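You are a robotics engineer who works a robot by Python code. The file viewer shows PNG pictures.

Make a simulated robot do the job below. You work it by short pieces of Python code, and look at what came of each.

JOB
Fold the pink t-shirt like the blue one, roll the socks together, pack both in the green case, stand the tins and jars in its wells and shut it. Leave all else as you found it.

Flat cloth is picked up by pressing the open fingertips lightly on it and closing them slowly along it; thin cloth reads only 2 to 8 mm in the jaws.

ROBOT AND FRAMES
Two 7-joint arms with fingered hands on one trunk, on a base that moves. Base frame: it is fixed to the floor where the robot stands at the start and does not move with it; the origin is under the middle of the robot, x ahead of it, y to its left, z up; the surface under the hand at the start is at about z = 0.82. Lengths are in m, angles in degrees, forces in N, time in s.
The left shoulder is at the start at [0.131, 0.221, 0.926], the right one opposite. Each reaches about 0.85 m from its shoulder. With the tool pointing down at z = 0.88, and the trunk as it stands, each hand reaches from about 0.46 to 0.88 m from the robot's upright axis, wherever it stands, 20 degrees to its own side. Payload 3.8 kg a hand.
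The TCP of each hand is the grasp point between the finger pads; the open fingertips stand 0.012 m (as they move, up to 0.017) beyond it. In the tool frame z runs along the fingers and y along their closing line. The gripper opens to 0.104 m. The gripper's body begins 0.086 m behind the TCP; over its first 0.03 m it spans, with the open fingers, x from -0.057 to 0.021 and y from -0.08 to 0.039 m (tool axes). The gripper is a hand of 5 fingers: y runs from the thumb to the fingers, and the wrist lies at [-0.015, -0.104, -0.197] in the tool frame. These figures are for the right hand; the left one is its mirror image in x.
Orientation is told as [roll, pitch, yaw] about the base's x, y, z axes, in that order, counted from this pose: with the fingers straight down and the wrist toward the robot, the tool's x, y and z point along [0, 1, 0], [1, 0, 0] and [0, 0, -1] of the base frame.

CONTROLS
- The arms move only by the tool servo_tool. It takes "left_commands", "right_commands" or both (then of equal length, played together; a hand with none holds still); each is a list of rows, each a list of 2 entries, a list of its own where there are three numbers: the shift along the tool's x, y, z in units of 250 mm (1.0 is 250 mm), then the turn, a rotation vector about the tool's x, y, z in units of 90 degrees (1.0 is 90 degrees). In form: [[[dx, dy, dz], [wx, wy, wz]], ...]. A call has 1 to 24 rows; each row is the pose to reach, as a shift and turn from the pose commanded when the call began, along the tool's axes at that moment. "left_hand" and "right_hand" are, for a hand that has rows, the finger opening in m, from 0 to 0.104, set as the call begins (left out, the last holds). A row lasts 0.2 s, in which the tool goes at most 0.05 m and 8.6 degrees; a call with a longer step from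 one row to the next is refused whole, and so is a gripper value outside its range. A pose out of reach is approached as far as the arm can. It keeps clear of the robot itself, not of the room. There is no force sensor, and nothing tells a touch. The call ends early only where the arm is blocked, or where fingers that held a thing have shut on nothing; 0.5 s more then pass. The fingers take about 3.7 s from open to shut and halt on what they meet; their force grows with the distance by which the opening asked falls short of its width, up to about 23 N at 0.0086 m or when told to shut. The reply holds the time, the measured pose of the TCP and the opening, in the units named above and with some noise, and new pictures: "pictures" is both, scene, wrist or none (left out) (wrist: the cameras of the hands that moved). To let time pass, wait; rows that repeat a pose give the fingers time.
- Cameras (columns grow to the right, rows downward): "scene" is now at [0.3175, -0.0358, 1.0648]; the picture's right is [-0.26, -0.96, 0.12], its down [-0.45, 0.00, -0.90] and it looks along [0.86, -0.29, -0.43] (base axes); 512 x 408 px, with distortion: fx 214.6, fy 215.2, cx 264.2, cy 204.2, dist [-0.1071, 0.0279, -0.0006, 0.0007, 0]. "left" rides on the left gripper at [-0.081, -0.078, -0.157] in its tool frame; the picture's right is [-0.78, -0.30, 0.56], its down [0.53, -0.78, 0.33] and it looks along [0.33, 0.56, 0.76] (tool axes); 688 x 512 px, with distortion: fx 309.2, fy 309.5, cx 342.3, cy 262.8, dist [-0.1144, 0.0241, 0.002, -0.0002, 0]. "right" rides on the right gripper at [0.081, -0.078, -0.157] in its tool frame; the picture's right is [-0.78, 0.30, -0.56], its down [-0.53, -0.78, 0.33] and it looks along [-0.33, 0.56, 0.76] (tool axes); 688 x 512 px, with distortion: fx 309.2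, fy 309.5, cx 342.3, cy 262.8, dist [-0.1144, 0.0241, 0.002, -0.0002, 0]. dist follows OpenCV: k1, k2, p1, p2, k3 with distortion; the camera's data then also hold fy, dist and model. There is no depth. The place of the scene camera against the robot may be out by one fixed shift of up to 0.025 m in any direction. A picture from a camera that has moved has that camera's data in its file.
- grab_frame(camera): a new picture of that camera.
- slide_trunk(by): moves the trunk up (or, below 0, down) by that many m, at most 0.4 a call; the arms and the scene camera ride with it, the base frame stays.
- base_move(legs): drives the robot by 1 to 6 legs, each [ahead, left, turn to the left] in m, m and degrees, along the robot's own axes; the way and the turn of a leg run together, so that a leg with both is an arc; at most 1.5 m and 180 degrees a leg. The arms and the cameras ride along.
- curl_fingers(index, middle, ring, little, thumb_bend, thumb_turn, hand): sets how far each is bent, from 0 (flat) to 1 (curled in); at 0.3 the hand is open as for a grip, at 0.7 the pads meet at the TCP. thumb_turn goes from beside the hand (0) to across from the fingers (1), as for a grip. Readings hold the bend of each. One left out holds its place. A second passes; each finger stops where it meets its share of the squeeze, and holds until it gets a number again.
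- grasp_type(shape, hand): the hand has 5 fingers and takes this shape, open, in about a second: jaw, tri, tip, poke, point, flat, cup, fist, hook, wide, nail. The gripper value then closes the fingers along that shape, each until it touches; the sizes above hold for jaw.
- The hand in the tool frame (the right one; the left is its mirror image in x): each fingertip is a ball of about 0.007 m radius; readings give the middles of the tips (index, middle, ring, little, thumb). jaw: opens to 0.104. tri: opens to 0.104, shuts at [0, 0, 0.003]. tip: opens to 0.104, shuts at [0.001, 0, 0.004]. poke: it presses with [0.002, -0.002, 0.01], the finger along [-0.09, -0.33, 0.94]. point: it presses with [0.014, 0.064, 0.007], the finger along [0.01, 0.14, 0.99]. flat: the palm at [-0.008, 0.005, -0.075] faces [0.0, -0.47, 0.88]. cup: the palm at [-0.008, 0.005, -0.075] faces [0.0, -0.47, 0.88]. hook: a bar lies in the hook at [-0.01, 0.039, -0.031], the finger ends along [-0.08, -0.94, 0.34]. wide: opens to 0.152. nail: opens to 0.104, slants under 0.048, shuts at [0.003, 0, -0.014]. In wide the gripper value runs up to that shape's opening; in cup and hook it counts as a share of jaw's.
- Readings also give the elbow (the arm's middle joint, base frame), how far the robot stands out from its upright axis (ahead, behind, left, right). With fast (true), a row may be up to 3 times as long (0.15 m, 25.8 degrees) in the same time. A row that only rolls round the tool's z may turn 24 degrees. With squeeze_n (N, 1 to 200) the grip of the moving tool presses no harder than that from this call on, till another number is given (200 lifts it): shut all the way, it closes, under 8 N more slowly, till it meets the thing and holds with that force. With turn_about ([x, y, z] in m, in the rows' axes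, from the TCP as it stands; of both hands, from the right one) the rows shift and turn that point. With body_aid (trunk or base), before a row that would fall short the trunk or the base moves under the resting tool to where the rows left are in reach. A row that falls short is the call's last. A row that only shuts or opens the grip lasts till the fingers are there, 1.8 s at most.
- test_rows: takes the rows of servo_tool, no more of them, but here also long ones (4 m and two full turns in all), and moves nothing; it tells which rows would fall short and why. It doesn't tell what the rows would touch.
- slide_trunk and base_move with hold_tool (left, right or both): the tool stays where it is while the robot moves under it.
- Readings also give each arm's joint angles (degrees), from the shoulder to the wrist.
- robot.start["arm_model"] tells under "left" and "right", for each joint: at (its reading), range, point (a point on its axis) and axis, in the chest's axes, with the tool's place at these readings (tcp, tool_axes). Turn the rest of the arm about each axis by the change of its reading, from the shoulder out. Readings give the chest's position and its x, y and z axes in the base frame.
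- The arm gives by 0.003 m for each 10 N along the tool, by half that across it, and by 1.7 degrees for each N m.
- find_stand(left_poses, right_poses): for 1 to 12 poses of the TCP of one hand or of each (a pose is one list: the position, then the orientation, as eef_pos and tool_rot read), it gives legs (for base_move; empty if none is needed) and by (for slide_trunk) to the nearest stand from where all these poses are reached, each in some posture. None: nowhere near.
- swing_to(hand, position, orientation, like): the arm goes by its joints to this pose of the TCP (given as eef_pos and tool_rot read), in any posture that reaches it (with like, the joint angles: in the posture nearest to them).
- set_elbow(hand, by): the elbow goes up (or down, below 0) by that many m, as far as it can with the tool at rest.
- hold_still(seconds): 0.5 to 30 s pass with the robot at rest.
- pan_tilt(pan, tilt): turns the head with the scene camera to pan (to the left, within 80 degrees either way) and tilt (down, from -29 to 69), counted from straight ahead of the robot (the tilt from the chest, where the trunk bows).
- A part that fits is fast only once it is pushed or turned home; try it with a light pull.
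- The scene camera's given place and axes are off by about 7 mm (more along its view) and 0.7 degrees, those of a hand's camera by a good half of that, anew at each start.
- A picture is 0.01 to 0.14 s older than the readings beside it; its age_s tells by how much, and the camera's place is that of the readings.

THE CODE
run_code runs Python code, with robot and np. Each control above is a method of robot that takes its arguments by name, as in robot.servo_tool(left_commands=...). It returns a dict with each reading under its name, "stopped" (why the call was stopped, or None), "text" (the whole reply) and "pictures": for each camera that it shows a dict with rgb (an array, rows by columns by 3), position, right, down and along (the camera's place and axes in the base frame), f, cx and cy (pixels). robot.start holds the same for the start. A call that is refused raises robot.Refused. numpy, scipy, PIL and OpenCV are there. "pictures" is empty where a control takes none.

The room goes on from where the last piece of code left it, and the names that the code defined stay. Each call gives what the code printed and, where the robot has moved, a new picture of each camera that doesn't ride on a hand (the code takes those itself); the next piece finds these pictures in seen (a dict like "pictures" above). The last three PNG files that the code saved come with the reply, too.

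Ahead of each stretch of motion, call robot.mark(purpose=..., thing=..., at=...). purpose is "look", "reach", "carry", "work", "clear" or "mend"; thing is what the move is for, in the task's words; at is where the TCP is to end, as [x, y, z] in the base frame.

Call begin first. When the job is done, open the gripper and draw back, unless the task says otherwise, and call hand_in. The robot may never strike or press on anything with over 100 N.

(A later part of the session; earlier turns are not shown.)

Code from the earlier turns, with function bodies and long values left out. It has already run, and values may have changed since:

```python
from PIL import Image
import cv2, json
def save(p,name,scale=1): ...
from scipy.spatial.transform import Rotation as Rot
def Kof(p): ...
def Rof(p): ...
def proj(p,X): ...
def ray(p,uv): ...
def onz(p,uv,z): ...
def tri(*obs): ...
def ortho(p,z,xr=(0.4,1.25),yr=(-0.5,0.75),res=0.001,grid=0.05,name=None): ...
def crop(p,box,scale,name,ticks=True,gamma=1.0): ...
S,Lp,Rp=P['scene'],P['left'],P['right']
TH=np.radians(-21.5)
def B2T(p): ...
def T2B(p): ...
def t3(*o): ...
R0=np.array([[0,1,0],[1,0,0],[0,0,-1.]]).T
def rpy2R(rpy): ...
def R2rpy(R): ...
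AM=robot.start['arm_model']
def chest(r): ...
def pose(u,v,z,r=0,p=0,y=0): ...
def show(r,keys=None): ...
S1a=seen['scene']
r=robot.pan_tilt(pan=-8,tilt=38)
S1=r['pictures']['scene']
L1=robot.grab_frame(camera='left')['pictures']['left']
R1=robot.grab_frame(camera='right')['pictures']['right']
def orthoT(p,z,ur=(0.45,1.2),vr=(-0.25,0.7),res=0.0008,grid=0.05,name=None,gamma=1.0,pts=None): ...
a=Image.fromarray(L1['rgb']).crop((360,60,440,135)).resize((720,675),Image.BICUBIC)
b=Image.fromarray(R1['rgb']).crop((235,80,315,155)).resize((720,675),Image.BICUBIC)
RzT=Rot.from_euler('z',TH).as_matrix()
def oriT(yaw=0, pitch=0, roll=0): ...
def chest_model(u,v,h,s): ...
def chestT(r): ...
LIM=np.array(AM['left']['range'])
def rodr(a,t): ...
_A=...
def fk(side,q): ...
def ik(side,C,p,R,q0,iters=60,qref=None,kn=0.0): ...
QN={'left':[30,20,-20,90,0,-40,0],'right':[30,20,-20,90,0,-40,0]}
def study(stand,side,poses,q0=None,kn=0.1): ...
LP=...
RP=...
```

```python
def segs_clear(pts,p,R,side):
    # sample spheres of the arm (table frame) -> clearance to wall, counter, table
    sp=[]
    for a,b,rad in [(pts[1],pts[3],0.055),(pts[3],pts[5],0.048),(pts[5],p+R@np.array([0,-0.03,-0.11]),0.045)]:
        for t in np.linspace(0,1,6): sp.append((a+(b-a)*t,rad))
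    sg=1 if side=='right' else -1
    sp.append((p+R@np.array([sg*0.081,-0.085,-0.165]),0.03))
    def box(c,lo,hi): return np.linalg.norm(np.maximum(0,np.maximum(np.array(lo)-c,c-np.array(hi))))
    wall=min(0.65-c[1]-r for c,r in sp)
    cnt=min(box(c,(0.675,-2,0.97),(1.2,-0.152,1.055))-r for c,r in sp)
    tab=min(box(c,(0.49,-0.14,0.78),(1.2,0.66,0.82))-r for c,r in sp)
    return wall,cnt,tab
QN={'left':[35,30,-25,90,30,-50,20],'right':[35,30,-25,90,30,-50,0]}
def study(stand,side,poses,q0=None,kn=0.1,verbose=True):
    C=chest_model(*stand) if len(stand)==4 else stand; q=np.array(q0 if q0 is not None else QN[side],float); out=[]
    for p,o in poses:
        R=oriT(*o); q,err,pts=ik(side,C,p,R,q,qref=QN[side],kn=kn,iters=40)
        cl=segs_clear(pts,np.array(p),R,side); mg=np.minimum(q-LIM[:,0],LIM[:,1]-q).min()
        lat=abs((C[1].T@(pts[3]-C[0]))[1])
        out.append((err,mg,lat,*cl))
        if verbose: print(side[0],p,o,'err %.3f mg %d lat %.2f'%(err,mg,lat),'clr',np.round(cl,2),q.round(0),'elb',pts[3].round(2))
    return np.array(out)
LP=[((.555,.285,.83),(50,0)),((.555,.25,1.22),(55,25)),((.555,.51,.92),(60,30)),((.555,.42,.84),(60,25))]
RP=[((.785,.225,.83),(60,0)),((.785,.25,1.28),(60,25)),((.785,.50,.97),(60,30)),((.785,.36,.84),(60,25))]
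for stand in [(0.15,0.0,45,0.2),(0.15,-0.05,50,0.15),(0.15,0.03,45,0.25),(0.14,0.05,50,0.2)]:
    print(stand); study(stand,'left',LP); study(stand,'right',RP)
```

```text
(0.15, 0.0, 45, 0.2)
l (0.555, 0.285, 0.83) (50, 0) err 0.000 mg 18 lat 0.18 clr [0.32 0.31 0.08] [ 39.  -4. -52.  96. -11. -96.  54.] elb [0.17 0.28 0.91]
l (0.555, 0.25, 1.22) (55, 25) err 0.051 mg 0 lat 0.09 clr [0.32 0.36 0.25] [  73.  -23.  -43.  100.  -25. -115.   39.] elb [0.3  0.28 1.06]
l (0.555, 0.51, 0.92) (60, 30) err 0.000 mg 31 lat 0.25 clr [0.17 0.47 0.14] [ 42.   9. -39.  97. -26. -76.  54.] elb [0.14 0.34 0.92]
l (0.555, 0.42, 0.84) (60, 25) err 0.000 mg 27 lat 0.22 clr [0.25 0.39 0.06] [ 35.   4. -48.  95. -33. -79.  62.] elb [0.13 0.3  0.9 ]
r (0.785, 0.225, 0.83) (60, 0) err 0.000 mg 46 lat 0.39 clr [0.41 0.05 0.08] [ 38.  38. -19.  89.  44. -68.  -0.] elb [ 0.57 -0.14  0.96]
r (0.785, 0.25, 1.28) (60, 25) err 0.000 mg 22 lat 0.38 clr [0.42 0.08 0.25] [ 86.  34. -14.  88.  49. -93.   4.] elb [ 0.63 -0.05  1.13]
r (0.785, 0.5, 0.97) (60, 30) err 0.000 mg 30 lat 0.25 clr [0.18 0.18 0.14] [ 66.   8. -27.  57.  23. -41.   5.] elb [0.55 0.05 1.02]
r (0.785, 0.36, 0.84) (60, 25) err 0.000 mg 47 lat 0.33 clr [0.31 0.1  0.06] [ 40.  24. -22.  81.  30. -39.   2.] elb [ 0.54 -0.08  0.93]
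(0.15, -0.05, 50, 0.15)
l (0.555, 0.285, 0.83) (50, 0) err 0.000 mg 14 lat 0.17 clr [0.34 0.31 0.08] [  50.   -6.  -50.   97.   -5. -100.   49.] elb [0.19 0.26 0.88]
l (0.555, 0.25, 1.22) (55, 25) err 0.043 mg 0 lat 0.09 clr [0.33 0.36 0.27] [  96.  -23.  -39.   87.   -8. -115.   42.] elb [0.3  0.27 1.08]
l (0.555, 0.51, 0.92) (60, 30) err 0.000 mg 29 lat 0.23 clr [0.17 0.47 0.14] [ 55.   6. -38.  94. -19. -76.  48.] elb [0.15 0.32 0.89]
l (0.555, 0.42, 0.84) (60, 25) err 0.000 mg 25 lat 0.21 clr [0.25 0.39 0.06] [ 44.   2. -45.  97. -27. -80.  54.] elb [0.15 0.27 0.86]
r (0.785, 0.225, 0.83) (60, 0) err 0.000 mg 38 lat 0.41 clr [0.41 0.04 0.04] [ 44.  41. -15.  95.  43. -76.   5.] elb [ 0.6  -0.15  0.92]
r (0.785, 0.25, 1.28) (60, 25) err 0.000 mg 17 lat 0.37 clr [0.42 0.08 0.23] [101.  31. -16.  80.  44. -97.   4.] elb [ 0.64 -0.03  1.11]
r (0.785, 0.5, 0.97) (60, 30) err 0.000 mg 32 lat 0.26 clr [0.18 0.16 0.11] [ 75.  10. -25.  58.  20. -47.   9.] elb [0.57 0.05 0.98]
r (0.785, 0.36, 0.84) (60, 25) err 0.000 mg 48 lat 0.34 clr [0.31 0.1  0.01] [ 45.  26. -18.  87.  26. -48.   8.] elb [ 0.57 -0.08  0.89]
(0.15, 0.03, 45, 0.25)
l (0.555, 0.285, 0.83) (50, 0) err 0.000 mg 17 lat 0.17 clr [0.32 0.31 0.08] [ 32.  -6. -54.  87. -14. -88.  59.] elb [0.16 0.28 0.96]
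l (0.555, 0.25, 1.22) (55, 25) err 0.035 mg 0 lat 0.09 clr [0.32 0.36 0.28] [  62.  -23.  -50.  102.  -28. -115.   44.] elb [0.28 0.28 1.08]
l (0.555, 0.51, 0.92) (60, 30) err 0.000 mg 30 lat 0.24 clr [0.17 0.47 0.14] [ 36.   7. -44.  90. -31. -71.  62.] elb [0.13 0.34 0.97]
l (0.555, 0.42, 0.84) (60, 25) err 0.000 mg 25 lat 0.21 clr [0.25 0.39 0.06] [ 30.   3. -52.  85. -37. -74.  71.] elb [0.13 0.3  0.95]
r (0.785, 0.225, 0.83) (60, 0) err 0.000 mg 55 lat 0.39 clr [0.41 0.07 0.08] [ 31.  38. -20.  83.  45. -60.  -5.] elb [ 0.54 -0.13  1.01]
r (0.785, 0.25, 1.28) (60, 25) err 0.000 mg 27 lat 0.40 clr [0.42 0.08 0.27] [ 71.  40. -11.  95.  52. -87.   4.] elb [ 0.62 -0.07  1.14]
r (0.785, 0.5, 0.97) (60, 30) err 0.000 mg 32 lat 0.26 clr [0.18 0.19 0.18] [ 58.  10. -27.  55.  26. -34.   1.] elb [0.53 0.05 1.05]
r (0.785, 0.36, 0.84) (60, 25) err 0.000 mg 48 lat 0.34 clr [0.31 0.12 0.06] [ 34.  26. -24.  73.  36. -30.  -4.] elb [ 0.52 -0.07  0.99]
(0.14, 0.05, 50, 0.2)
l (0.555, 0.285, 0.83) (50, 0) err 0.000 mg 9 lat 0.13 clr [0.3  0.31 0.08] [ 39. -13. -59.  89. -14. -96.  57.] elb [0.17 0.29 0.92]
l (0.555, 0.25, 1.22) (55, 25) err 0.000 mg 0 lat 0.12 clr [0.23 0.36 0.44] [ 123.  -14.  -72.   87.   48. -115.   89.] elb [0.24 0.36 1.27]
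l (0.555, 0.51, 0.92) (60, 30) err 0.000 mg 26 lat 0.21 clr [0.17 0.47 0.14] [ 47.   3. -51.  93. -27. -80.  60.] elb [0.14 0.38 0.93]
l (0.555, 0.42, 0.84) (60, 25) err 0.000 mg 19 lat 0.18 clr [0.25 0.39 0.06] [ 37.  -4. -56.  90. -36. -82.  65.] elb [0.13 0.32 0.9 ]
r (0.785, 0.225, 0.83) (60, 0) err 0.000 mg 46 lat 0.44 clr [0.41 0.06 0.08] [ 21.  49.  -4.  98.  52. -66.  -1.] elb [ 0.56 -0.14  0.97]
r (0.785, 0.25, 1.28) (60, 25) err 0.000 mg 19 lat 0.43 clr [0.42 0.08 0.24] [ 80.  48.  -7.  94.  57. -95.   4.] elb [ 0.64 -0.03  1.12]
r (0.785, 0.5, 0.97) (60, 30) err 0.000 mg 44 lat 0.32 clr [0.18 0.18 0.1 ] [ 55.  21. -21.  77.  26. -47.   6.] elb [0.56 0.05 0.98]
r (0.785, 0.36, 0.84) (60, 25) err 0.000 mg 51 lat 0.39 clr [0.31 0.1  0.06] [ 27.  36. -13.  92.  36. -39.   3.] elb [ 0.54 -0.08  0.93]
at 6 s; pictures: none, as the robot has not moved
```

```python
LP=[((.555,.285,.83),(50,0)),((.555,.34,1.05),(50,15)),((.555,.34,1.24),(45,30)),((.555,.52,.92),(60,30)),((.555,.46,.84),(60,25))]
RP=[((.785,.225,.83),(60,0)),((.785,.34,1.1),(60,15)),((.785,.34,1.30),(60,30)),((.785,.52,.97),(60,30)),((.785,.40,.84),(60,25))]
for stand in [(0.13,0.05,40,0.25),(0.14,0.05,40,0.30),(0.12,0.08,35,0.22),(0.15,0.03,45,0.30)]:
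    print(stand); study(stand,'left',LP,q0=[85,43,-47,116,65,-110,56]); study(stand,'right',RP)
```

```text
(0.13, 0.05, 40, 0.25)
l (0.555, 0.285, 0.83) (50, 0) err 0.000 mg 18 lat 0.17 clr [0.29 0.31 0.08] [ 35.  -4. -56.  86. -12. -90.  64.] elb [0.17 0.31 0.97]
l (0.555, 0.34, 1.05) (50, 15) err 0.000 mg 7 lat 0.18 clr [0.24 0.36 0.28] [  50.   -3.  -50.  104.  -14. -108.   52.] elb [0.21 0.35 1.02]
l (0.555, 0.34, 1.24) (45, 30) err 0.000 mg 1 lat 0.17 clr [0.22 0.44 0.32] [  72.   -6.  -45.  106.   -9. -113.   44.] elb [0.26 0.38 1.11]
l (0.555, 0.52, 0.92) (60, 30) err 0.000 mg 32 lat 0.25 clr [0.16 0.48 0.14] [ 36.  10. -43.  91. -32. -74.  64.] elb [0.13 0.37 0.97]
l (0.555, 0.46, 0.84) (60, 25) err 0.000 mg 28 lat 0.23 clr [0.21 0.43 0.06] [ 32.   5. -48.  84. -35. -74.  72.] elb [0.13 0.34 0.96]
r (0.785, 0.225, 0.83) (60, 0) err 0.000 mg 55 lat 0.37 clr [0.41 0.09 0.08] [ 38.  33. -22.  75.  47. -60. -12.] elb [ 0.52 -0.11  1.01]
r (0.785, 0.34, 1.1) (60, 15) err 0.000 mg 41 lat 0.34 clr [0.31 0.12 0.21] [ 63.  25. -22.  79.  42. -74.  -1.] elb [ 0.56 -0.03  1.09]
r (0.785, 0.34, 1.3) (60, 30) err 0.000 mg 38 lat 0.33 clr [0.34 0.15 0.29] [ 80.  24. -19.  77.  44. -77.  -0.] elb [ 0.58 -0.    1.17]
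r (0.785, 0.52, 0.97) (60, 30) err 0.000 mg 23 lat 0.21 clr [0.16 0.24 0.19] [ 68.   1. -28.  35.  36. -27. -12.] elb [0.5  0.09 1.1 ]
r (0.785, 0.4, 0.84) (60, 25) err 0.000 mg 39 lat 0.29 clr [0.27 0.17 0.06] [ 46.  16. -29.  56.  43. -27. -15.] elb [ 0.5  -0.01  1.01]
(0.14, 0.05, 40, 0.3)
l (0.555, 0.285, 0.83) (50, 0) err 0.000 mg 18 lat 0.18 clr [0.3  0.31 0.08] [ 29.  -4. -56.  77. -14. -80.  67.] elb [0.16 0.29 1.02]
l (0.555, 0.34, 1.05) (50, 15) err 0.000 mg 15 lat 0.20 clr [0.26 0.36 0.28] [  40.   -0.  -51.  102.  -16. -100.   55.] elb [0.18 0.34 1.05]
l (0.555, 0.34, 1.24) (45, 30) err 0.000 mg 7 lat 0.18 clr [0.23 0.44 0.35] [  59.   -3.  -48.  110.  -13. -108.   45.] elb [0.23 0.37 1.13]
l (0.555, 0.52, 0.92) (60, 30) err 0.000 mg 32 lat 0.25 clr [0.16 0.48 0.14] [ 31.  10. -44.  82. -35. -67.  71.] elb [0.12 0.36 1.03]
l (0.555, 0.46, 0.84) (60, 25) err 0.000 mg 27 lat 0.22 clr [0.21 0.43 0.06] [ 29.   5. -50.  72. -37. -67.  80.] elb [0.13 0.33 1.02]
r (0.785, 0.225, 0.83) (60, 0) err 0.000 mg 51 lat 0.35 clr [0.41 0.11 0.08] [ 35.  28. -25.  63.  47. -52. -17.] elb [ 0.51 -0.1   1.06]
r (0.785, 0.34, 1.1) (60, 15) err 0.000 mg 47 lat 0.33 clr [0.31 0.13 0.25] [ 54.  24. -24.  77.  41. -67.  -2.] elb [ 0.55 -0.04  1.13]
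r (0.785, 0.34, 1.3) (60, 30) err 0.000 mg 44 lat 0.33 clr [0.34 0.16 0.31] [ 69.  25. -19.  81.  43. -71.   0.] elb [ 0.57 -0.03  1.19]
r (0.785, 0.52, 0.97) (60, 30) err 0.016 mg 13 lat 0.19 clr [0.16 0.28 0.19] [ 68.  -4. -36.  16.  59. -14. -29.] elb [0.49 0.1  1.17]
r (0.785, 0.4, 0.84) (60, 25) err 0.001 mg 29 lat 0.24 clr [0.27 0.2  0.06] [ 47.   7. -22.  33.  62. -19. -46.] elb [0.49 0.02 1.08]
(0.12, 0.08, 35, 0.22)
l (0.555, 0.285, 0.83) (50, 0) err 0.000 mg 16 lat 0.18 clr [0.25 0.31 0.08] [ 38.  -4. -55.  92. -13. -99.  66.] elb [0.19 0.34 0.93]
l (0.555, 0.34, 1.05) (50, 15) err 0.000 mg 0 lat 0.16 clr [0.24 0.36 0.24] [  51.   -9.  -46.  107.  -22. -115.   47.] elb [0.24 0.36 0.98]
l (0.555, 0.34, 1.24) (45, 30) err 0.000 mg 0 lat 0.10 clr [0.27 0.44 0.25] [  68.  -22.  -35.  106.  -32. -115.   27.] elb [0.3  0.33 1.07]
l (0.555, 0.52, 0.92) (60, 30) err 0.000 mg 31 lat 0.26 clr [0.16 0.48 0.14] [ 36.  11. -40. 101. -33. -83.  61.] elb [0.14 0.41 0.93]
l (0.555, 0.46, 0.84) (60, 25) err 0.000 mg 30 lat 0.24 clr [0.21 0.43 0.06] [ 32.   7. -47.  94. -36. -83.  69.] elb [0.14 0.38 0.92]
r (0.785, 0.225, 0.83) (60, 0) err 0.000 mg 49 lat 0.37 clr [0.41 0.11 0.08] [ 43.  33. -23.  78.  49. -65. -14.] elb [ 0.51 -0.1   0.99]
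r (0.785, 0.34, 1.1) (60, 15) err 0.000 mg 37 lat 0.32 clr [0.31 0.13 0.2 ] [ 70.  22. -23.  78.  45. -78.  -4.] elb [ 0.55 -0.01  1.07]
r (0.785, 0.34, 1.3) (60, 30) err 0.000 mg 36 lat 0.31 clr [0.34 0.17 0.29] [ 89.  20. -19.  72.  47. -79.  -3.] elb [0.57 0.01 1.16]
r (0.785, 0.52, 0.97) (60, 30) err 0.000 mg 23 lat 0.21 clr [0.16 0.24 0.18] [ 69.   1. -29.  44.  35. -33. -10.] elb [0.5  0.09 1.06]
r (0.785, 0.4, 0.84) (60, 25) err 0.000 mg 38 lat 0.29 clr [0.27 0.18 0.06] [ 48.  16. -29.  63.  43. -33. -16.] elb [ 0.49 -0.01  0.98]
(0.15, 0.03, 45, 0.3)
l (0.555, 0.285, 0.83) (50, 0) err 0.000 mg 17 lat 0.17 clr [0.33 0.31 0.08] [ 30.  -6. -57.  75. -13. -78.  63.] elb [0.15 0.27 1.02]
l (0.555, 0.34, 1.05) (50, 15) err 0.000 mg 18 lat 0.19 clr [0.28 0.36 0.28] [ 41.  -2. -51. 101. -14. -97.  52.] elb [0.17 0.32 1.05]
l (0.555, 0.34, 1.24) (45, 30) err 0.000 mg 11 lat 0.18 clr [0.24 0.44 0.36] [  59.   -4.  -48.  108.  -11. -104.   44.] elb [0.22 0.35 1.13]
l (0.555, 0.52, 0.92) (60, 30) err 0.000 mg 29 lat 0.23 clr [0.16 0.48 0.14] [ 34.   7. -45.  77. -34. -62.  70.] elb [0.12 0.33 1.03]
l (0.555, 0.46, 0.84) (60, 25) err 0.000 mg 25 lat 0.21 clr [0.21 0.43 0.06] [ 31.   2. -51.  69. -37. -62.  79.] elb [0.13 0.3  1.02]
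r (0.785, 0.225, 0.83) (60, 0) err 0.000 mg 55 lat 0.37 clr [0.41 0.09 0.08] [ 30.  33. -23.  69.  45. -52. -11.] elb [ 0.53 -0.12  1.06]
r (0.785, 0.34, 1.1) (60, 15) err 0.000 mg 47 lat 0.35 clr [0.31 0.11 0.24] [ 51.  28. -22.  82.  39. -68.   2.] elb [ 0.57 -0.05  1.12]
r (0.785, 0.34, 1.3) (60, 30) err 0.000 mg 42 lat 0.35 clr [0.34 0.14 0.31] [ 66.  29. -18.  85.  41. -73.   4.] elb [ 0.59 -0.03  1.18]
r (0.785, 0.52, 0.97) (60, 30) err 0.003 mg 13 lat 0.20 clr [0.16 0.27 0.19] [ 68.  -2. -23.  15.  47. -14. -29.] elb [0.5  0.1  1.17]
r (0.785, 0.4, 0.84) (60, 25) err 0.000 mg 37 lat 0.28 clr [0.27 0.17 0.06] [ 44.  15. -32.  42.  51. -16. -22.] elb [ 0.51 -0.01  1.07]
at 6 s; pictures: none, as the robot has not moved
```

```python
from scipy.interpolate import PchipInterpolator, CubicSpline
from scipy.spatial.transform import Slerp, RotationSpline
LAST=r
CMD={}
def meas(r,s): return B2T(r[s+'_eef_pos']), RzT.T@rpy2R(r[s+'_tool_rot'])
def sync(r,sides=('left','right')):
    for s in sides: CMD[s]=meas(r,s)
def standT(r):
    x,y,h=r['robot x, y, heading']; return np.r_[B2T([x,y,0])[:2],h-np.degrees(TH)]
def ypr(R):
    a=Rot.from_matrix(R@R0.T).as_euler('ZYX',degrees=True); return np.array([a[0],-a[1],a[2]])
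def rep(r,sides=('left','right')):
    print('t',r['time_s'],'stopped',r['stopped'],'stand',standT(r).round(3),'trunk',r['trunk travel left (down, up)'])
    for s in sides:
        p,R=meas(r,s)
        print(' ',s,'p',p.round(4),'ypr',ypr(R).round(1),'dev',((p-CMD[s][0])*1000).round(1),'gap',r[s+'_finger_gap'],'q',r[s+'_joint angles'],'elb',B2T(r[s+'_elbow']).round(2))
def drive(u,v,h,hold=None):
    global LAST
    u0,v0,h0=standT(LAST); dh=h-h0; a=np.radians(h0+dh/2)
    d=np.array([u-u0,v-v0]); k=np.sinc(np.radians(dh/2)/np.pi)
    leg=[float((d[0]*np.cos(a)+d[1]*np.sin(a))/k),float((-d[0]*np.sin(a)+d[1]*np.cos(a))/k),float(dh)]
    print('leg',np.round(leg,3))
    LAST=robot.base_move(legs=[leg],**({'hold_tool':hold} if hold else {})); sync(LAST); rep(LAST); return LAST
def mark(purpose,thing,at): robot.mark(purpose=purpose,thing=thing,at=[float(x) for x in T2B(np.array(at,float))])
def grab(c): return robot.grab_frame(camera=c)['pictures'][c]
sync(LAST)
mark('reach','pink t-shirt',(0.64,0.24,1.337))
r=drive(0.15,0.07,42)
print(r['text'][:600])
```

```text
leg [ 0.165 -0.023 20.4  ]
t 8.3 stopped None stand [ 0.153  0.07  41.5  ] trunk [-0.342, 0.114]
  left p [0.3918 0.471  1.2688] ypr [41.2  0.1  0.1] dev [0. 0. 0.] gap 0.1036 q [85.7, 42.8, -47.0, 116.0, 65.5, -110.9, 56.3] elb [0.07 0.54 1.27]
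  right p [0.6399 0.2356 1.338 ] ypr [41.6 -0.5 -0.4] dev [0. 0. 0.] gap 0.1036 q [93.9, 42.3, -44.5, 100.9, 67.2, -113.2, 43.4] elb [ 0.61 -0.07  1.3 ]
time_s: 8.3
left_eef_pos: [0.5372, 0.2946, 1.2688]
left_tool_rot: [0.1, -0.1, 19.7]
left_finger_gap: 0.1036
left_shape: jaw
left_bend: [0.3, 0.3, 0.3, 0.3, 0.3, 0.97]
left_fingertips: [[-0.0069, 0.0574, 0.0031], [0.0107, 0.0587, 0.0037], [0.0281, 0.0592, 0.0001], [0.0438, 0.0572, -0.0191], [0.0001, -0.0591, 0.0017]]
left_joint angles: [85.7, 42.8, -47.0, 116.0, 65.5, -110.9, 56.3]
left_elbow: [0.2641, 0.471, 1.2651]
right_eef_pos: [0.6817, -0.0153, 1.338]
right_tool_rot: [-0.4, 0.5, 20.1]
right_finger_gap: 0.1036
right_shape: jaw
right_bend: [0.3, 0.3, 0.3, 0.3, 0.3, 0.97]
right_fingertips: [[
at 8 s; pictures: scene
```

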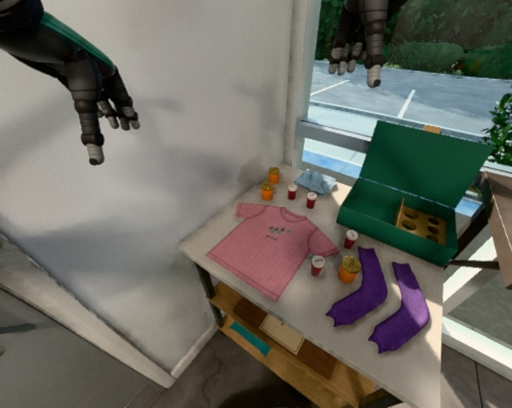

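```python
def W(u,v,z,yaw=0,pitch=0,roll=0): return (np.array([u,v,z],float),oriT(yaw,pitch,roll))
def make_path(wps,step=0.04,astep=7.5,n=None,ease=True,start=None):
    # wps: {side:[(p,R),...]}, same number of waypoints per side. smooth path through them
    full={s:[(start or CMD)[s]]+list(w) for s,w in wps.items()}
    m=len(next(iter(full.values())))
    d=np.zeros(m-1)
    for s,w in full.items():
        for i in range(m-1):
            d[i]=max(d[i],np.linalg.norm(w[i+1][0]-w[i][0])/step,np.degrees(Rot.from_matrix(w[i+1][1]@w[i][1].T).magnitude())/astep,1e-3)
    t=np.r_[0,np.cumsum(d)]
    F={}
    for s,w in full.items():
        pp=PchipInterpolator(t,np.array([x[0] for x in w]))
        rv=[np.zeros(3)]
        Rm=w[len(w)//2][1]
        rv=np.array([Rot.from_matrix(x[1]@Rm.T).as_rotvec() for x in w])
        F[s]=(pp,PchipInterpolator(t,rv),Rm)
    tt=np.linspace(0,t[-1],600); ds=np.zeros(599)
    for s,(pp,rr,Rm) in F.items():
        Pq=pp(tt); Rq=Rot.from_rotvec(rr(tt))
        ds=np.maximum(ds,np.maximum(np.linalg.norm(np.diff(Pq,axis=0),axis=1)/step,np.degrees((Rq[1:]*Rq[:-1].inv()).magnitude())/astep))
    S_=np.r_[0,np.cumsum(ds+1e-9)]; L=S_[-1]
    if n is None: n=max(1,int(np.ceil(L+(1.0 if ease and L>1.5 else 0))))
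    w=np.ones(n)
    if ease and n>=3: w[0]=0.55; w[-1]=0.45
    ss=np.cumsum(w)/w.sum()*L
    ts=np.interp(ss,S_,tt)
    return {s:[(pp(x),Rot.from_rotvec(rr(x)).as_matrix()@Rm) for x in ts] for s,(pp,rr,Rm) in F.items()}
def rows_of(s,poses):
    p0,Rr=CMD[s]
    return [[[float(x) for x in Rr.T@(p-p0)/0.25],[float(x) for x in Rot.from_matrix(Rr.T@R).as_rotvec()/(np.pi/2)]] for p,R in poses]
def predict(path,kn=0.0,every=3):
    C=chestT(LAST)
    for s,ps in path.items():
        q=np.array(LAST[s+'_joint angles']); worst=np.array([9,9,9.]); we=0
        for i,(p,R) in enumerate(ps):
            q,err,pts=ik(s,C,p,R,q)
            cl=np.array(segs_clear(pts,p,R,s)); worst=np.minimum(worst,cl); we=max(we,err)
        print(s,len(ps),'rows; err %.3f'%we,'min clr wall,counter,table',worst.round(2),'end q',q.round(0),'elb',pts[3].round(2))
def test(path):
    n=len(next(iter(path.values()))); idx=np.unique(np.round(np.linspace(0,n-1,min(n,24))).astype(int))
    r=robot.test_rows(**{s+'_commands':rows_of(s,[ps[i] for i in idx]) for s,ps in path.items()}); print(r['text'])
def play(path,lh=None,rh=None,pics=None,quiet=False,**kw):
    global LAST
    n=len(next(iter(path.values()))); k=int(np.ceil(n/24)); cuts=np.linspace(0,n,k+1).round().astype(int)
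    for a,b in zip(cuts[:-1],cuts[1:]):
        args={s+'_commands':rows_of(s,ps[a:b]) for s,ps in path.items()}
        if lh is not None and a==0: args['left_hand']=lh
        if rh is not None and a==0: args['right_hand']=rh
        if pics and b==n: args['pictures']=pics
        r=robot.servo_tool(**args,**kw); LAST=r
        for s,ps in path.items(): CMD[s]=ps[b-1]
        bad=r['stopped'] is not None or any(np.linalg.norm(meas(r,s)[0]-CMD[s][0])>0.012 for s in path)
        if bad:
            print('!! STOP/short:',r['stopped']); print([l for l in r['text'].split('\n') if not any(l.startswith(k_) for k_ in ('left_','right_','chest','head','robot x','stands','trunk','time_s'))]); rep(r,path.keys()); sync(r,path.keys()); return r
    if not quiet: rep(r,path.keys())
    return r
def go(left=None,right=None,lh=None,rh=None,pics=None,step=0.04,astep=7.5,n=None,ease=True,quiet=False,**kw):
    wps={}
    if left is not None: wps['left']=left
    if right is not None: wps['right']=right
    return play(make_path(wps,step,astep,n,ease),lh,rh,pics,quiet,**kw)
L2=grab('left');R2=grab('right');S2=seen['scene']
path=make_path({'left':[W(.52,.33,1.05,48),W(.555,.29,.92,50)],'right':[W(.75,.23,1.08,55),W(.78,.225,.93,60)]})
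predict(path); test(path)
orthoT(R2,0.817,name='a.png'); save(R2,'b.png',1.5); save(L2,'c.png',1.2)
```

```text
left 13 rows; err 0.000 min clr wall,counter,table [0.06 0.32 0.17] end q [ 64.   6. -87.  90.  25. -91.  92.] elb [0.22 0.42 1.13]
right 13 rows; err 0.000 min clr wall,counter,table [0.38 0.08 0.18] end q [ 48.  55. -52.  86.  63. -51.   6.] elb [ 0.57 -0.16  1.15]
every row is in reach
left fingertips at the last pose, as now bent (base frame): [[0.676, 0.089, 0.918], [0.669, 0.104, 0.917], [0.661, 0.12, 0.921], [0.652, 0.131, 0.94], [0.57, 0.038, 0.918]]
right fingertips at the last pose, as now bent (base frame): [[0.849, -0.036, 0.928], [0.86, -0.049, 0.927], [0.871, -0.062, 0.931], [0.879, -0.075, 0.95], [0.761, -0.113, 0.929]]
at 8 s; pictures: scene, a.png, b.png, c.png
```

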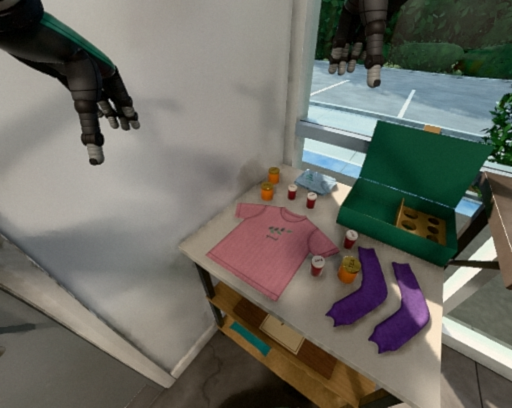

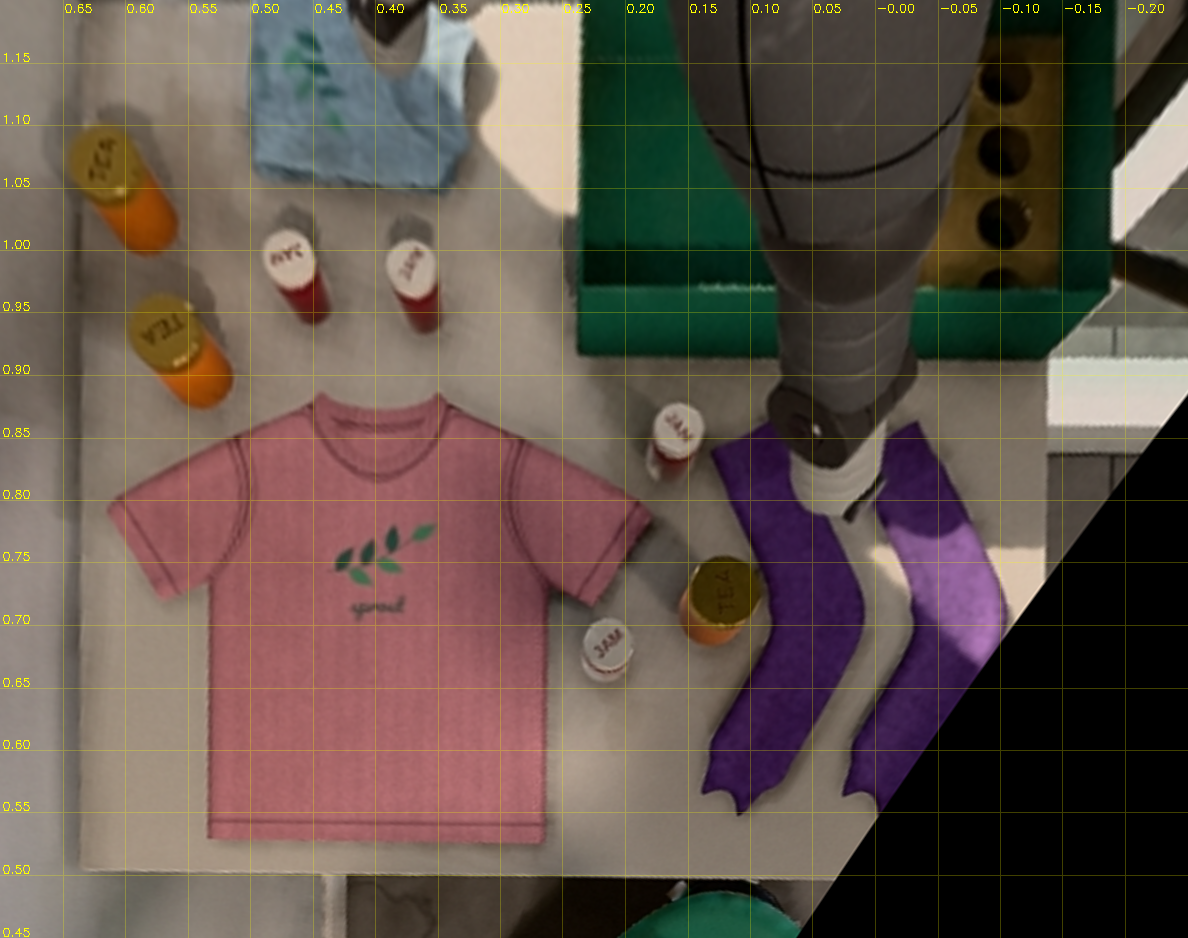

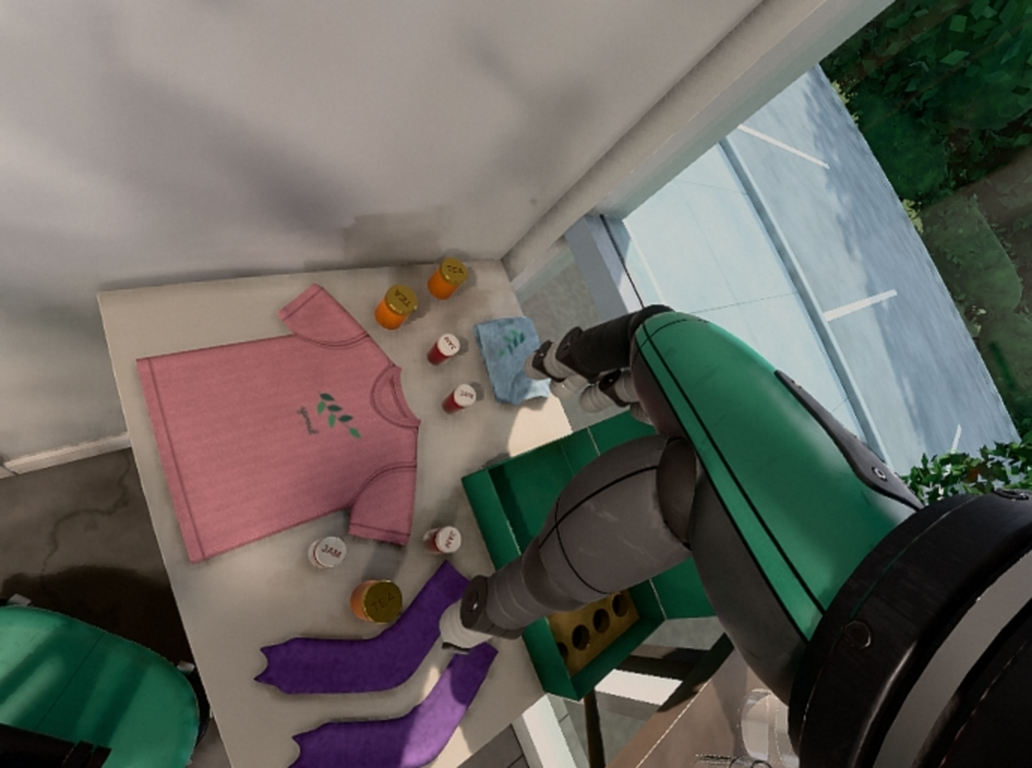

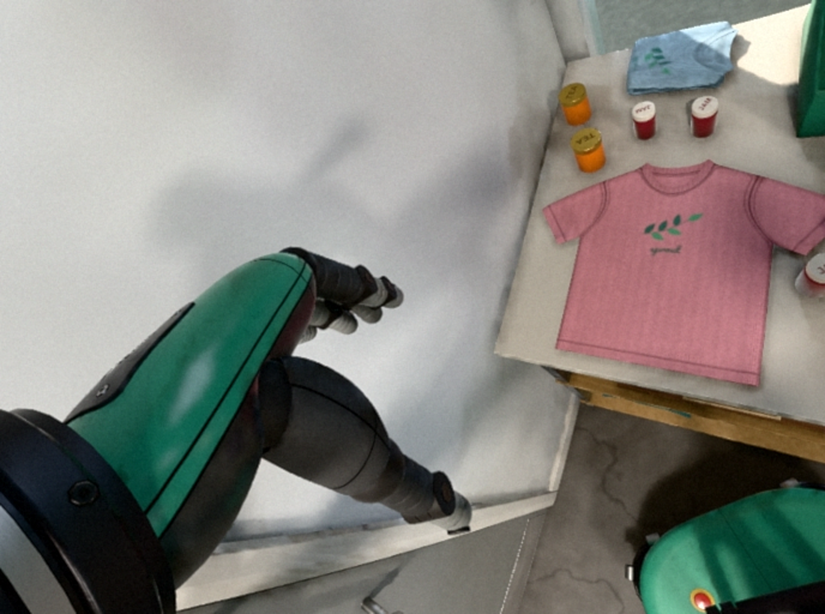

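```python
mark('reach','pink t-shirt',(.78,.225,.93))
r=play(path,lh=0.055,rh=0.055,pics='wrist')
L3=r['pictures']['left'];R3=r['pictures']['right']
print(r['left_fingertips'],r['right_fingertips'],r['left_bend'])
save(L3,'a.png',1.5); save(R3,'b.png',1.5)
a=orthoT(L3,0.817,ur=(.45,.95),vr=(.1,.65),res=0.0008);b=orthoT(R3,0.817,ur=(.45,.95),vr=(.1,.65),res=0.0008)
Image.fromarray(np.hstack([a,b])).save('c.png')
```

```text
t 11.5 stopped None stand [ 0.153  0.07  41.5  ] trunk [-0.342, 0.114]
  left p [0.5547 0.2895 0.9196] ypr [49.7  0.2  0. ] dev [-0.3 -0.5 -0.4] gap 0.0548 q [69.3, 6.2, -92.8, 90.4, 30.2, -88.6, 96.0] elb [0.22 0.43 1.16]
  right p [0.7792 0.2244 0.9303] ypr [59.8  0.3  0. ] dev [-0.8 -0.6  0.3] gap 0.0544 q [53.0, 57.2, -60.1, 85.8, 65.5, -47.5, 7.9] elb [ 0.58 -0.16  1.17]
[[-0.0053, 0.0342, 0.0034], [0.0109, 0.0351, 0.0048], [0.0269, 0.0348, 0.0002], [0.0423, 0.0366, -0.0115], [-0.0002, -0.0352, 0.0038]] [[0.0069, 0.0344, 0.0038], [-0.0109, 0.0355, 0.0042], [-0.0263, 0.0351, -0.0001], [-0.0422, 0.0368, -0.0118], [-0.0004, -0.0347, 0.0024]] [0.49, 0.49, 0.49, 0.49, 0.5, 1.0]
at 11 s; pictures: scene, a.png, b.png, c.png
```

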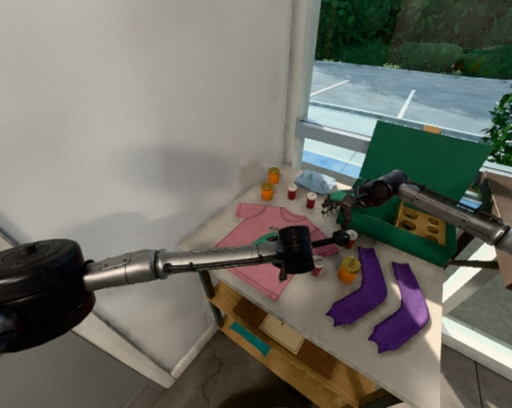

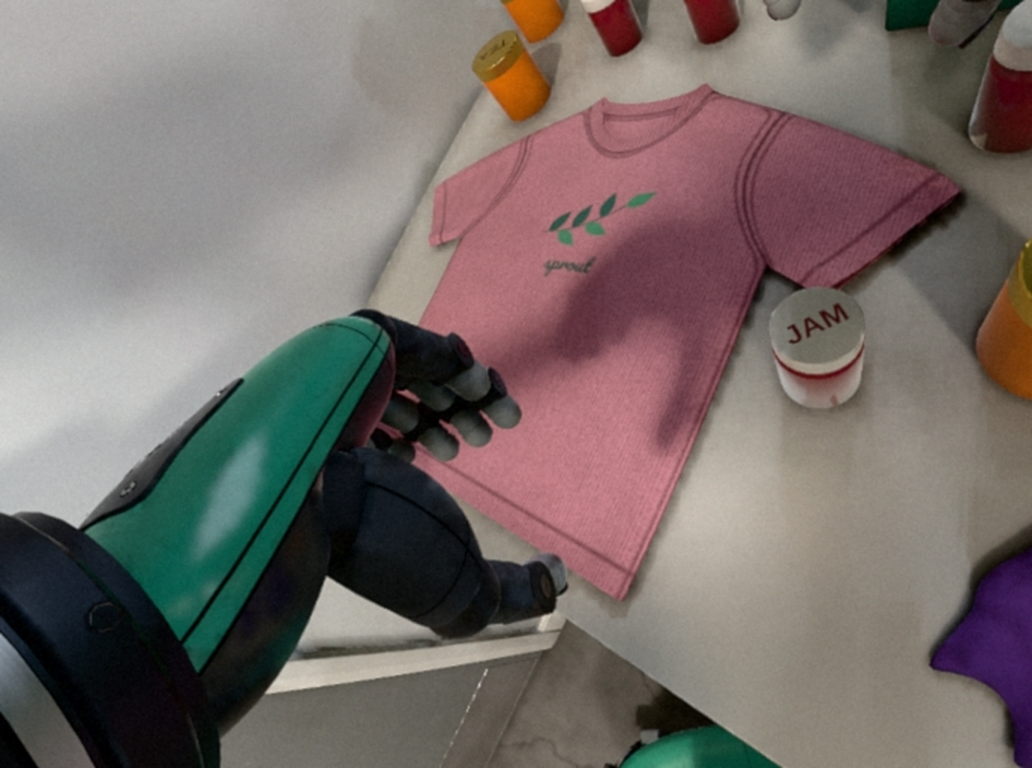

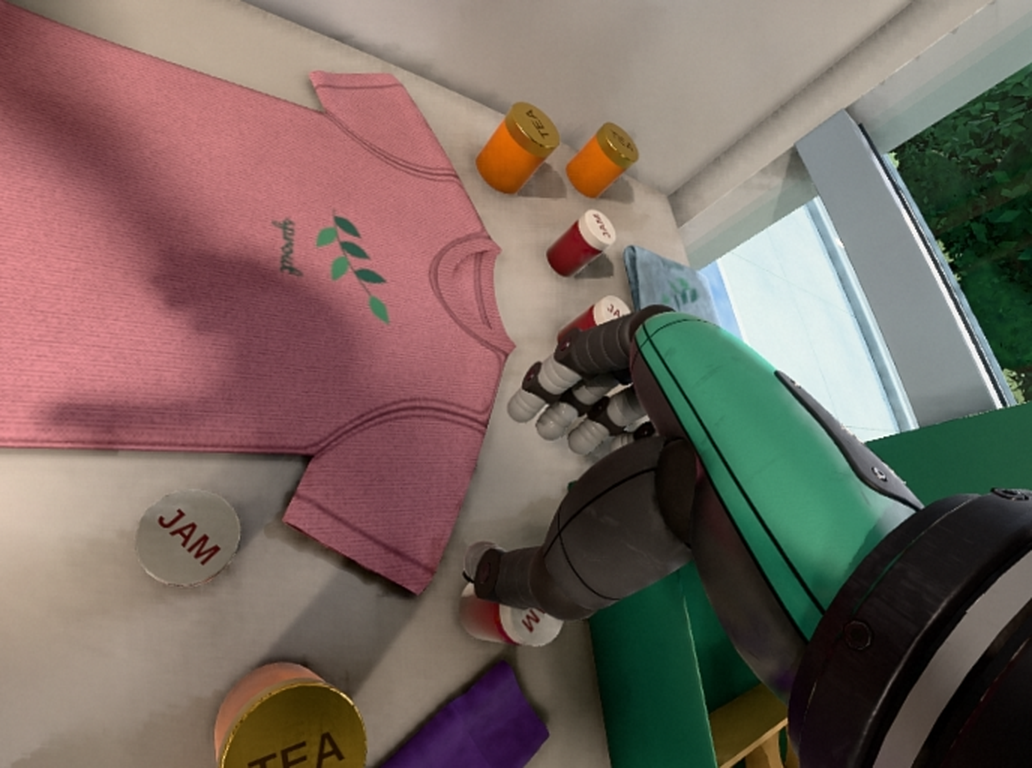

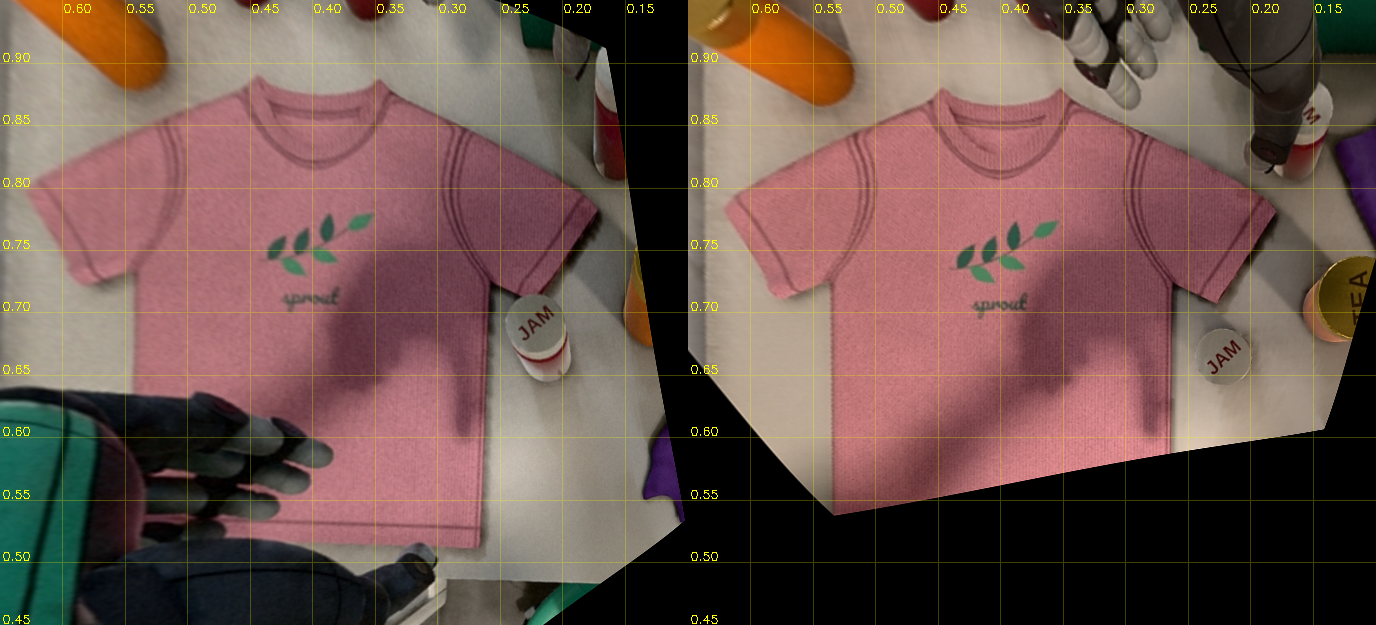

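```python
from scipy.optimize import least_squares
def patch(p,c,half=0.03,res=0.0005):
    g=np.arange(half,-half-1e-9,-res); U,V=np.meshgrid(c[0]+g,c[1]+g,indexing='ij')
    uv=proj(p,T2B(np.stack([U,V,np.full_like(U,c[2])],-1))).astype(np.float32)
    ok=(uv[...,0]>1)&(uv[...,0]<p['rgb'].shape[1]-2)&(uv[...,1]>1)&(uv[...,1]<p['rgb'].shape[0]-2)
    im=cv2.remap(p['rgb'],uv[...,0],uv[...,1],cv2.INTER_CUBIC).astype(np.float32)+8
    f=np.log(im[...,0]/im[...,1])
    return cv2.GaussianBlur(f,(0,0),2.0),ok
def match(ref,p,c,half=0.022,srch=0.024,res=0.0005):
    a,oka=patch(ref,c,half,res); b,okb=patch(p,c,half+srch,res)
    if not oka.all(): return None
    m=cv2.matchTemplate(b,a,cv2.TM_CCOEFF_NORMED); i,j=np.unravel_index(m.argmax(),m.shape)
    if not okb[i:i+a.shape[0],j:j+a.shape[1]].all() or m.max()<0.88: return None
    n=(m.shape[0]-1)/2
    q=np.array([c[0]-(i-n)*res,c[1]-(j-n)*res,c[2]])
    return proj(p,T2B(q))
feat=[(.526,.265),(.528,.533),(.787,.181),(.795,.612),(.718,.228),(.73,.535),(.883,.35),(.884,.445),(.755,.41),(.765,.375),(.858,.14),(.862,.085),(.565,.135),(.555,.108),(.86,-.03),(.56,.02),(.71,.085)]
views={'L0':Lp,'R0':Rp,'L1':L1,'R1':R1,'L2':L2,'R2':R2,'L3':L3,'R3':R3,'S0':S,'S1':S1,'S2':S2}
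OBS=[]
for k,c in enumerate(feat):
    c=np.r_[c,0.817]
    for n,p in views.items():
        uv=proj(p,T2B(c)) if n=='R1' else match(R1,p,c)
        if uv is not None: OBS.append((k,n,uv))
print(len(OBS),{n:sum(o[1]==n for o in OBS) for n in views})
def adj(p,m,e=np.zeros(6)):
    R=Rof(p); q=dict(p)
    q['position']=p['position']+R.T@m[:3]+e[:3]
    R2=Rot.from_rotvec(e[3:]).as_matrix()@R.T@Rot.from_rotvec(m[3:]).as_matrix()
    q['right'],q['down'],q['along']=R2.T; return q
names=list(views)
def unpack(x):
    M={c:x[6*i:6*i+6] for i,c in enumerate('LRS')}; E={n:x[18+6*i:24+6*i] for i,n in enumerate(names)}
    k=18+6*len(names); return M,E,x[k:k+2],x[k+2:].reshape(-1,2)
def resid(x):
    M,E,z,X=unpack(x); V={n:adj(views[n],M[n[0]],E[n]) for n in names}; out=[]
    for k,n,uv in OBS: out+=list((proj(V[n],T2B([X[k,0],X[k,1],z[0] if k<10 else z[1]]))-uv)/0.5)
    for c in 'LRS':
        s=1.0 if c!='S' else 2.5
        out+=list(M[c][:3]/(0.003*s))+list(M[c][3:]/np.radians(0.3*min(s,1.7)))
    for n in names: out+=list(E[n][:3]/0.002)+list(E[n][3:]/np.radians(0.2))
    return np.array(out)
x0=np.r_[np.zeros(18+6*len(names)),0.817,0.817,np.array(feat).ravel()]
sol=least_squares(resid,x0,loss='soft_l1',x_scale=0.003)
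M,E,z,X=unpack(sol.x); print('rms',np.sqrt((resid(sol.x)[:2*len(OBS)]**2).mean())*0.5,'z',z)
for c in M: print(c,(M[c][:3]*1000).round(1),np.degrees(M[c][3:]).round(2))
for n in E: print(n,(E[n][:3]*1000).round(1),np.degrees(E[n][3:]).round(2))
print(X.round(3).tolist())
```

```text
135 {'L0': 10, 'R0': 11, 'L1': 16, 'R1': 17, 'L2': 9, 'R2': 15, 'L3': 9, 'R3': 8, 'S0': 11, 'S1': 14, 'S2': 15}
rms 0.5169607787101099 z [0.8253 0.8252]
L [ 1.  -2.4  1.5] [-0.39  0.45 -0.22]
R [ 2.6  2.1 -4.3] [-0.34 -0.46  0.57]
S [-1.6  2.4 18.5] [ 0.64  0.24 -0.1 ]
L0 [-0.3 -0.7  0.6] [-0.12  0.01  0.01]
R0 [-0.4 -1.1  0.8] [0.06 0.03 0.05]
L1 [-0.3 -0.5 -0.5] [-0.04  0.03 -0.04]
R1 [-0.6 -0.1  0.6] [ 0.05  0.03 -0.04]
L2 [-0.2 -0.2 -0.1] [-0.14  0.03 -0.06]
R2 [-0.5 -0.  -0.2] [-0.03  0.05  0.04]
L3 [ 1.4  2.  -0.5] [0.15 0.09 0.31]
R3 [ 0.3  0.5 -0. ] [ 0.04  0.01 -0.27]
S0 [-0.7  0.4 -0.5] [0.12 0.09 0.09]
S1 [0.  1.2 0. ] [ 0.   -0.08 -0.03]
S2 [ 2.1 -1.  -0.2] [-0.16 -0.13 -0.07]
[[0.518, 0.265], [0.523, 0.534], [0.775, 0.178], [0.789, 0.609], [0.708, 0.228], [0.724, 0.532], [0.873, 0.346], [0.875, 0.44], [0.747, 0.407], [0.757, 0.372], [0.852, 0.132], [0.848, 0.083], [0.556, 0.136], [0.546, 0.108], [0.844, -0.031], [0.55, 0.021], [0.699, 0.084]]
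at 11 s; pictures: none, as the robot has not moved
```

```python
MOUNT={'left':M['L'],'right':M['R'],'scene':M['S']}
def fix(p,c): return adj(p,MOUNT[c])
def cam(c): return fix(grab(c),c)
def tipsT(r,s):
    p,R=meas(r,s); return np.array(r[s+'_fingertips'])@R.T+p
def pair(a,b,name,scale=1.0):
    ims=[np.array(Image.fromarray(x['rgb']).resize((int(688*scale),int(512*scale)),Image.LANCZOS)) for x in (a,b)]
    Image.fromarray(np.hstack(ims)).save(name)
mark('reach','pink t-shirt',(.769,.226,.833))
r=go(left=[W(.549,.296,.865,63),W(.549,.296,.833,63)],right=[W(.769,.226,.865,60),W(.769,.226,.833,60)],step=0.02,pics='wrist')
for s in ('left','right'): print(tipsT(r,s).round(4),r[s+'_bend'],r[s+'_fingertips'])
L4=fix(r['pictures']['left'],'left');R4=fix(r['pictures']['right'],'right')
crop(L4,(230,180,530,480),3,'a.png',gamma=0.7); crop(R4,(170,180,470,480),3,'b.png',gamma=0.7)
```

```text
t 13.1 stopped None stand [ 0.153  0.07  41.5  ] trunk [-0.342, 0.114]
  left p [0.5485 0.2956 0.8337] ypr [62.8 -0.1  0. ] dev [-0.5 -0.4  0.7] gap 0.0548 q [61.3, 0.4, -96.6, 76.4, 25.1, -87.1, 107.5] elb [0.23 0.39 1.12]
  right p [0.7683 0.2256 0.8335] ypr [59.9  0.3  0. ] dev [-0.7 -0.4  0.5] gap 0.0544 q [46.0, 51.0, -62.5, 77.1, 61.0, -36.9, 6.8] elb [ 0.57 -0.14  1.13]
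[[0.5705 0.3237 0.8297]
 [0.5549 0.3318 0.8288]
 [0.5405 0.3389 0.8334]
 [0.5276 0.3475 0.8451]
 [0.5326 0.2642 0.83  ]] [0.49, 0.49, 0.49, 0.49, 0.5, 1.0] [[-0.0067, 0.035, 0.0039], [0.0109, 0.0351, 0.0048], [0.0269, 0.0348, 0.0002], [0.0423, 0.0366, -0.0115], [-0.0002, -0.0352, 0.0038]]
[[0.7796 0.2588 0.8299]
 [0.7955 0.2508 0.8295]
 [0.8086 0.2428 0.8338]
 [0.8232 0.2362 0.8455]
 [0.7512 0.1954 0.8309]] [0.49, 0.49, 0.49, 0.49, 0.5, 1.0] [[0.0069, 0.0344, 0.0038], [-0.0109, 0.0355, 0.0042], [-0.0263, 0.0351, -0.0001], [-0.0422, 0.0368, -0.0118], [-0.0004, -0.0347, 0.0024]]
at 13 s; pictures: scene, a.png, b.png
```

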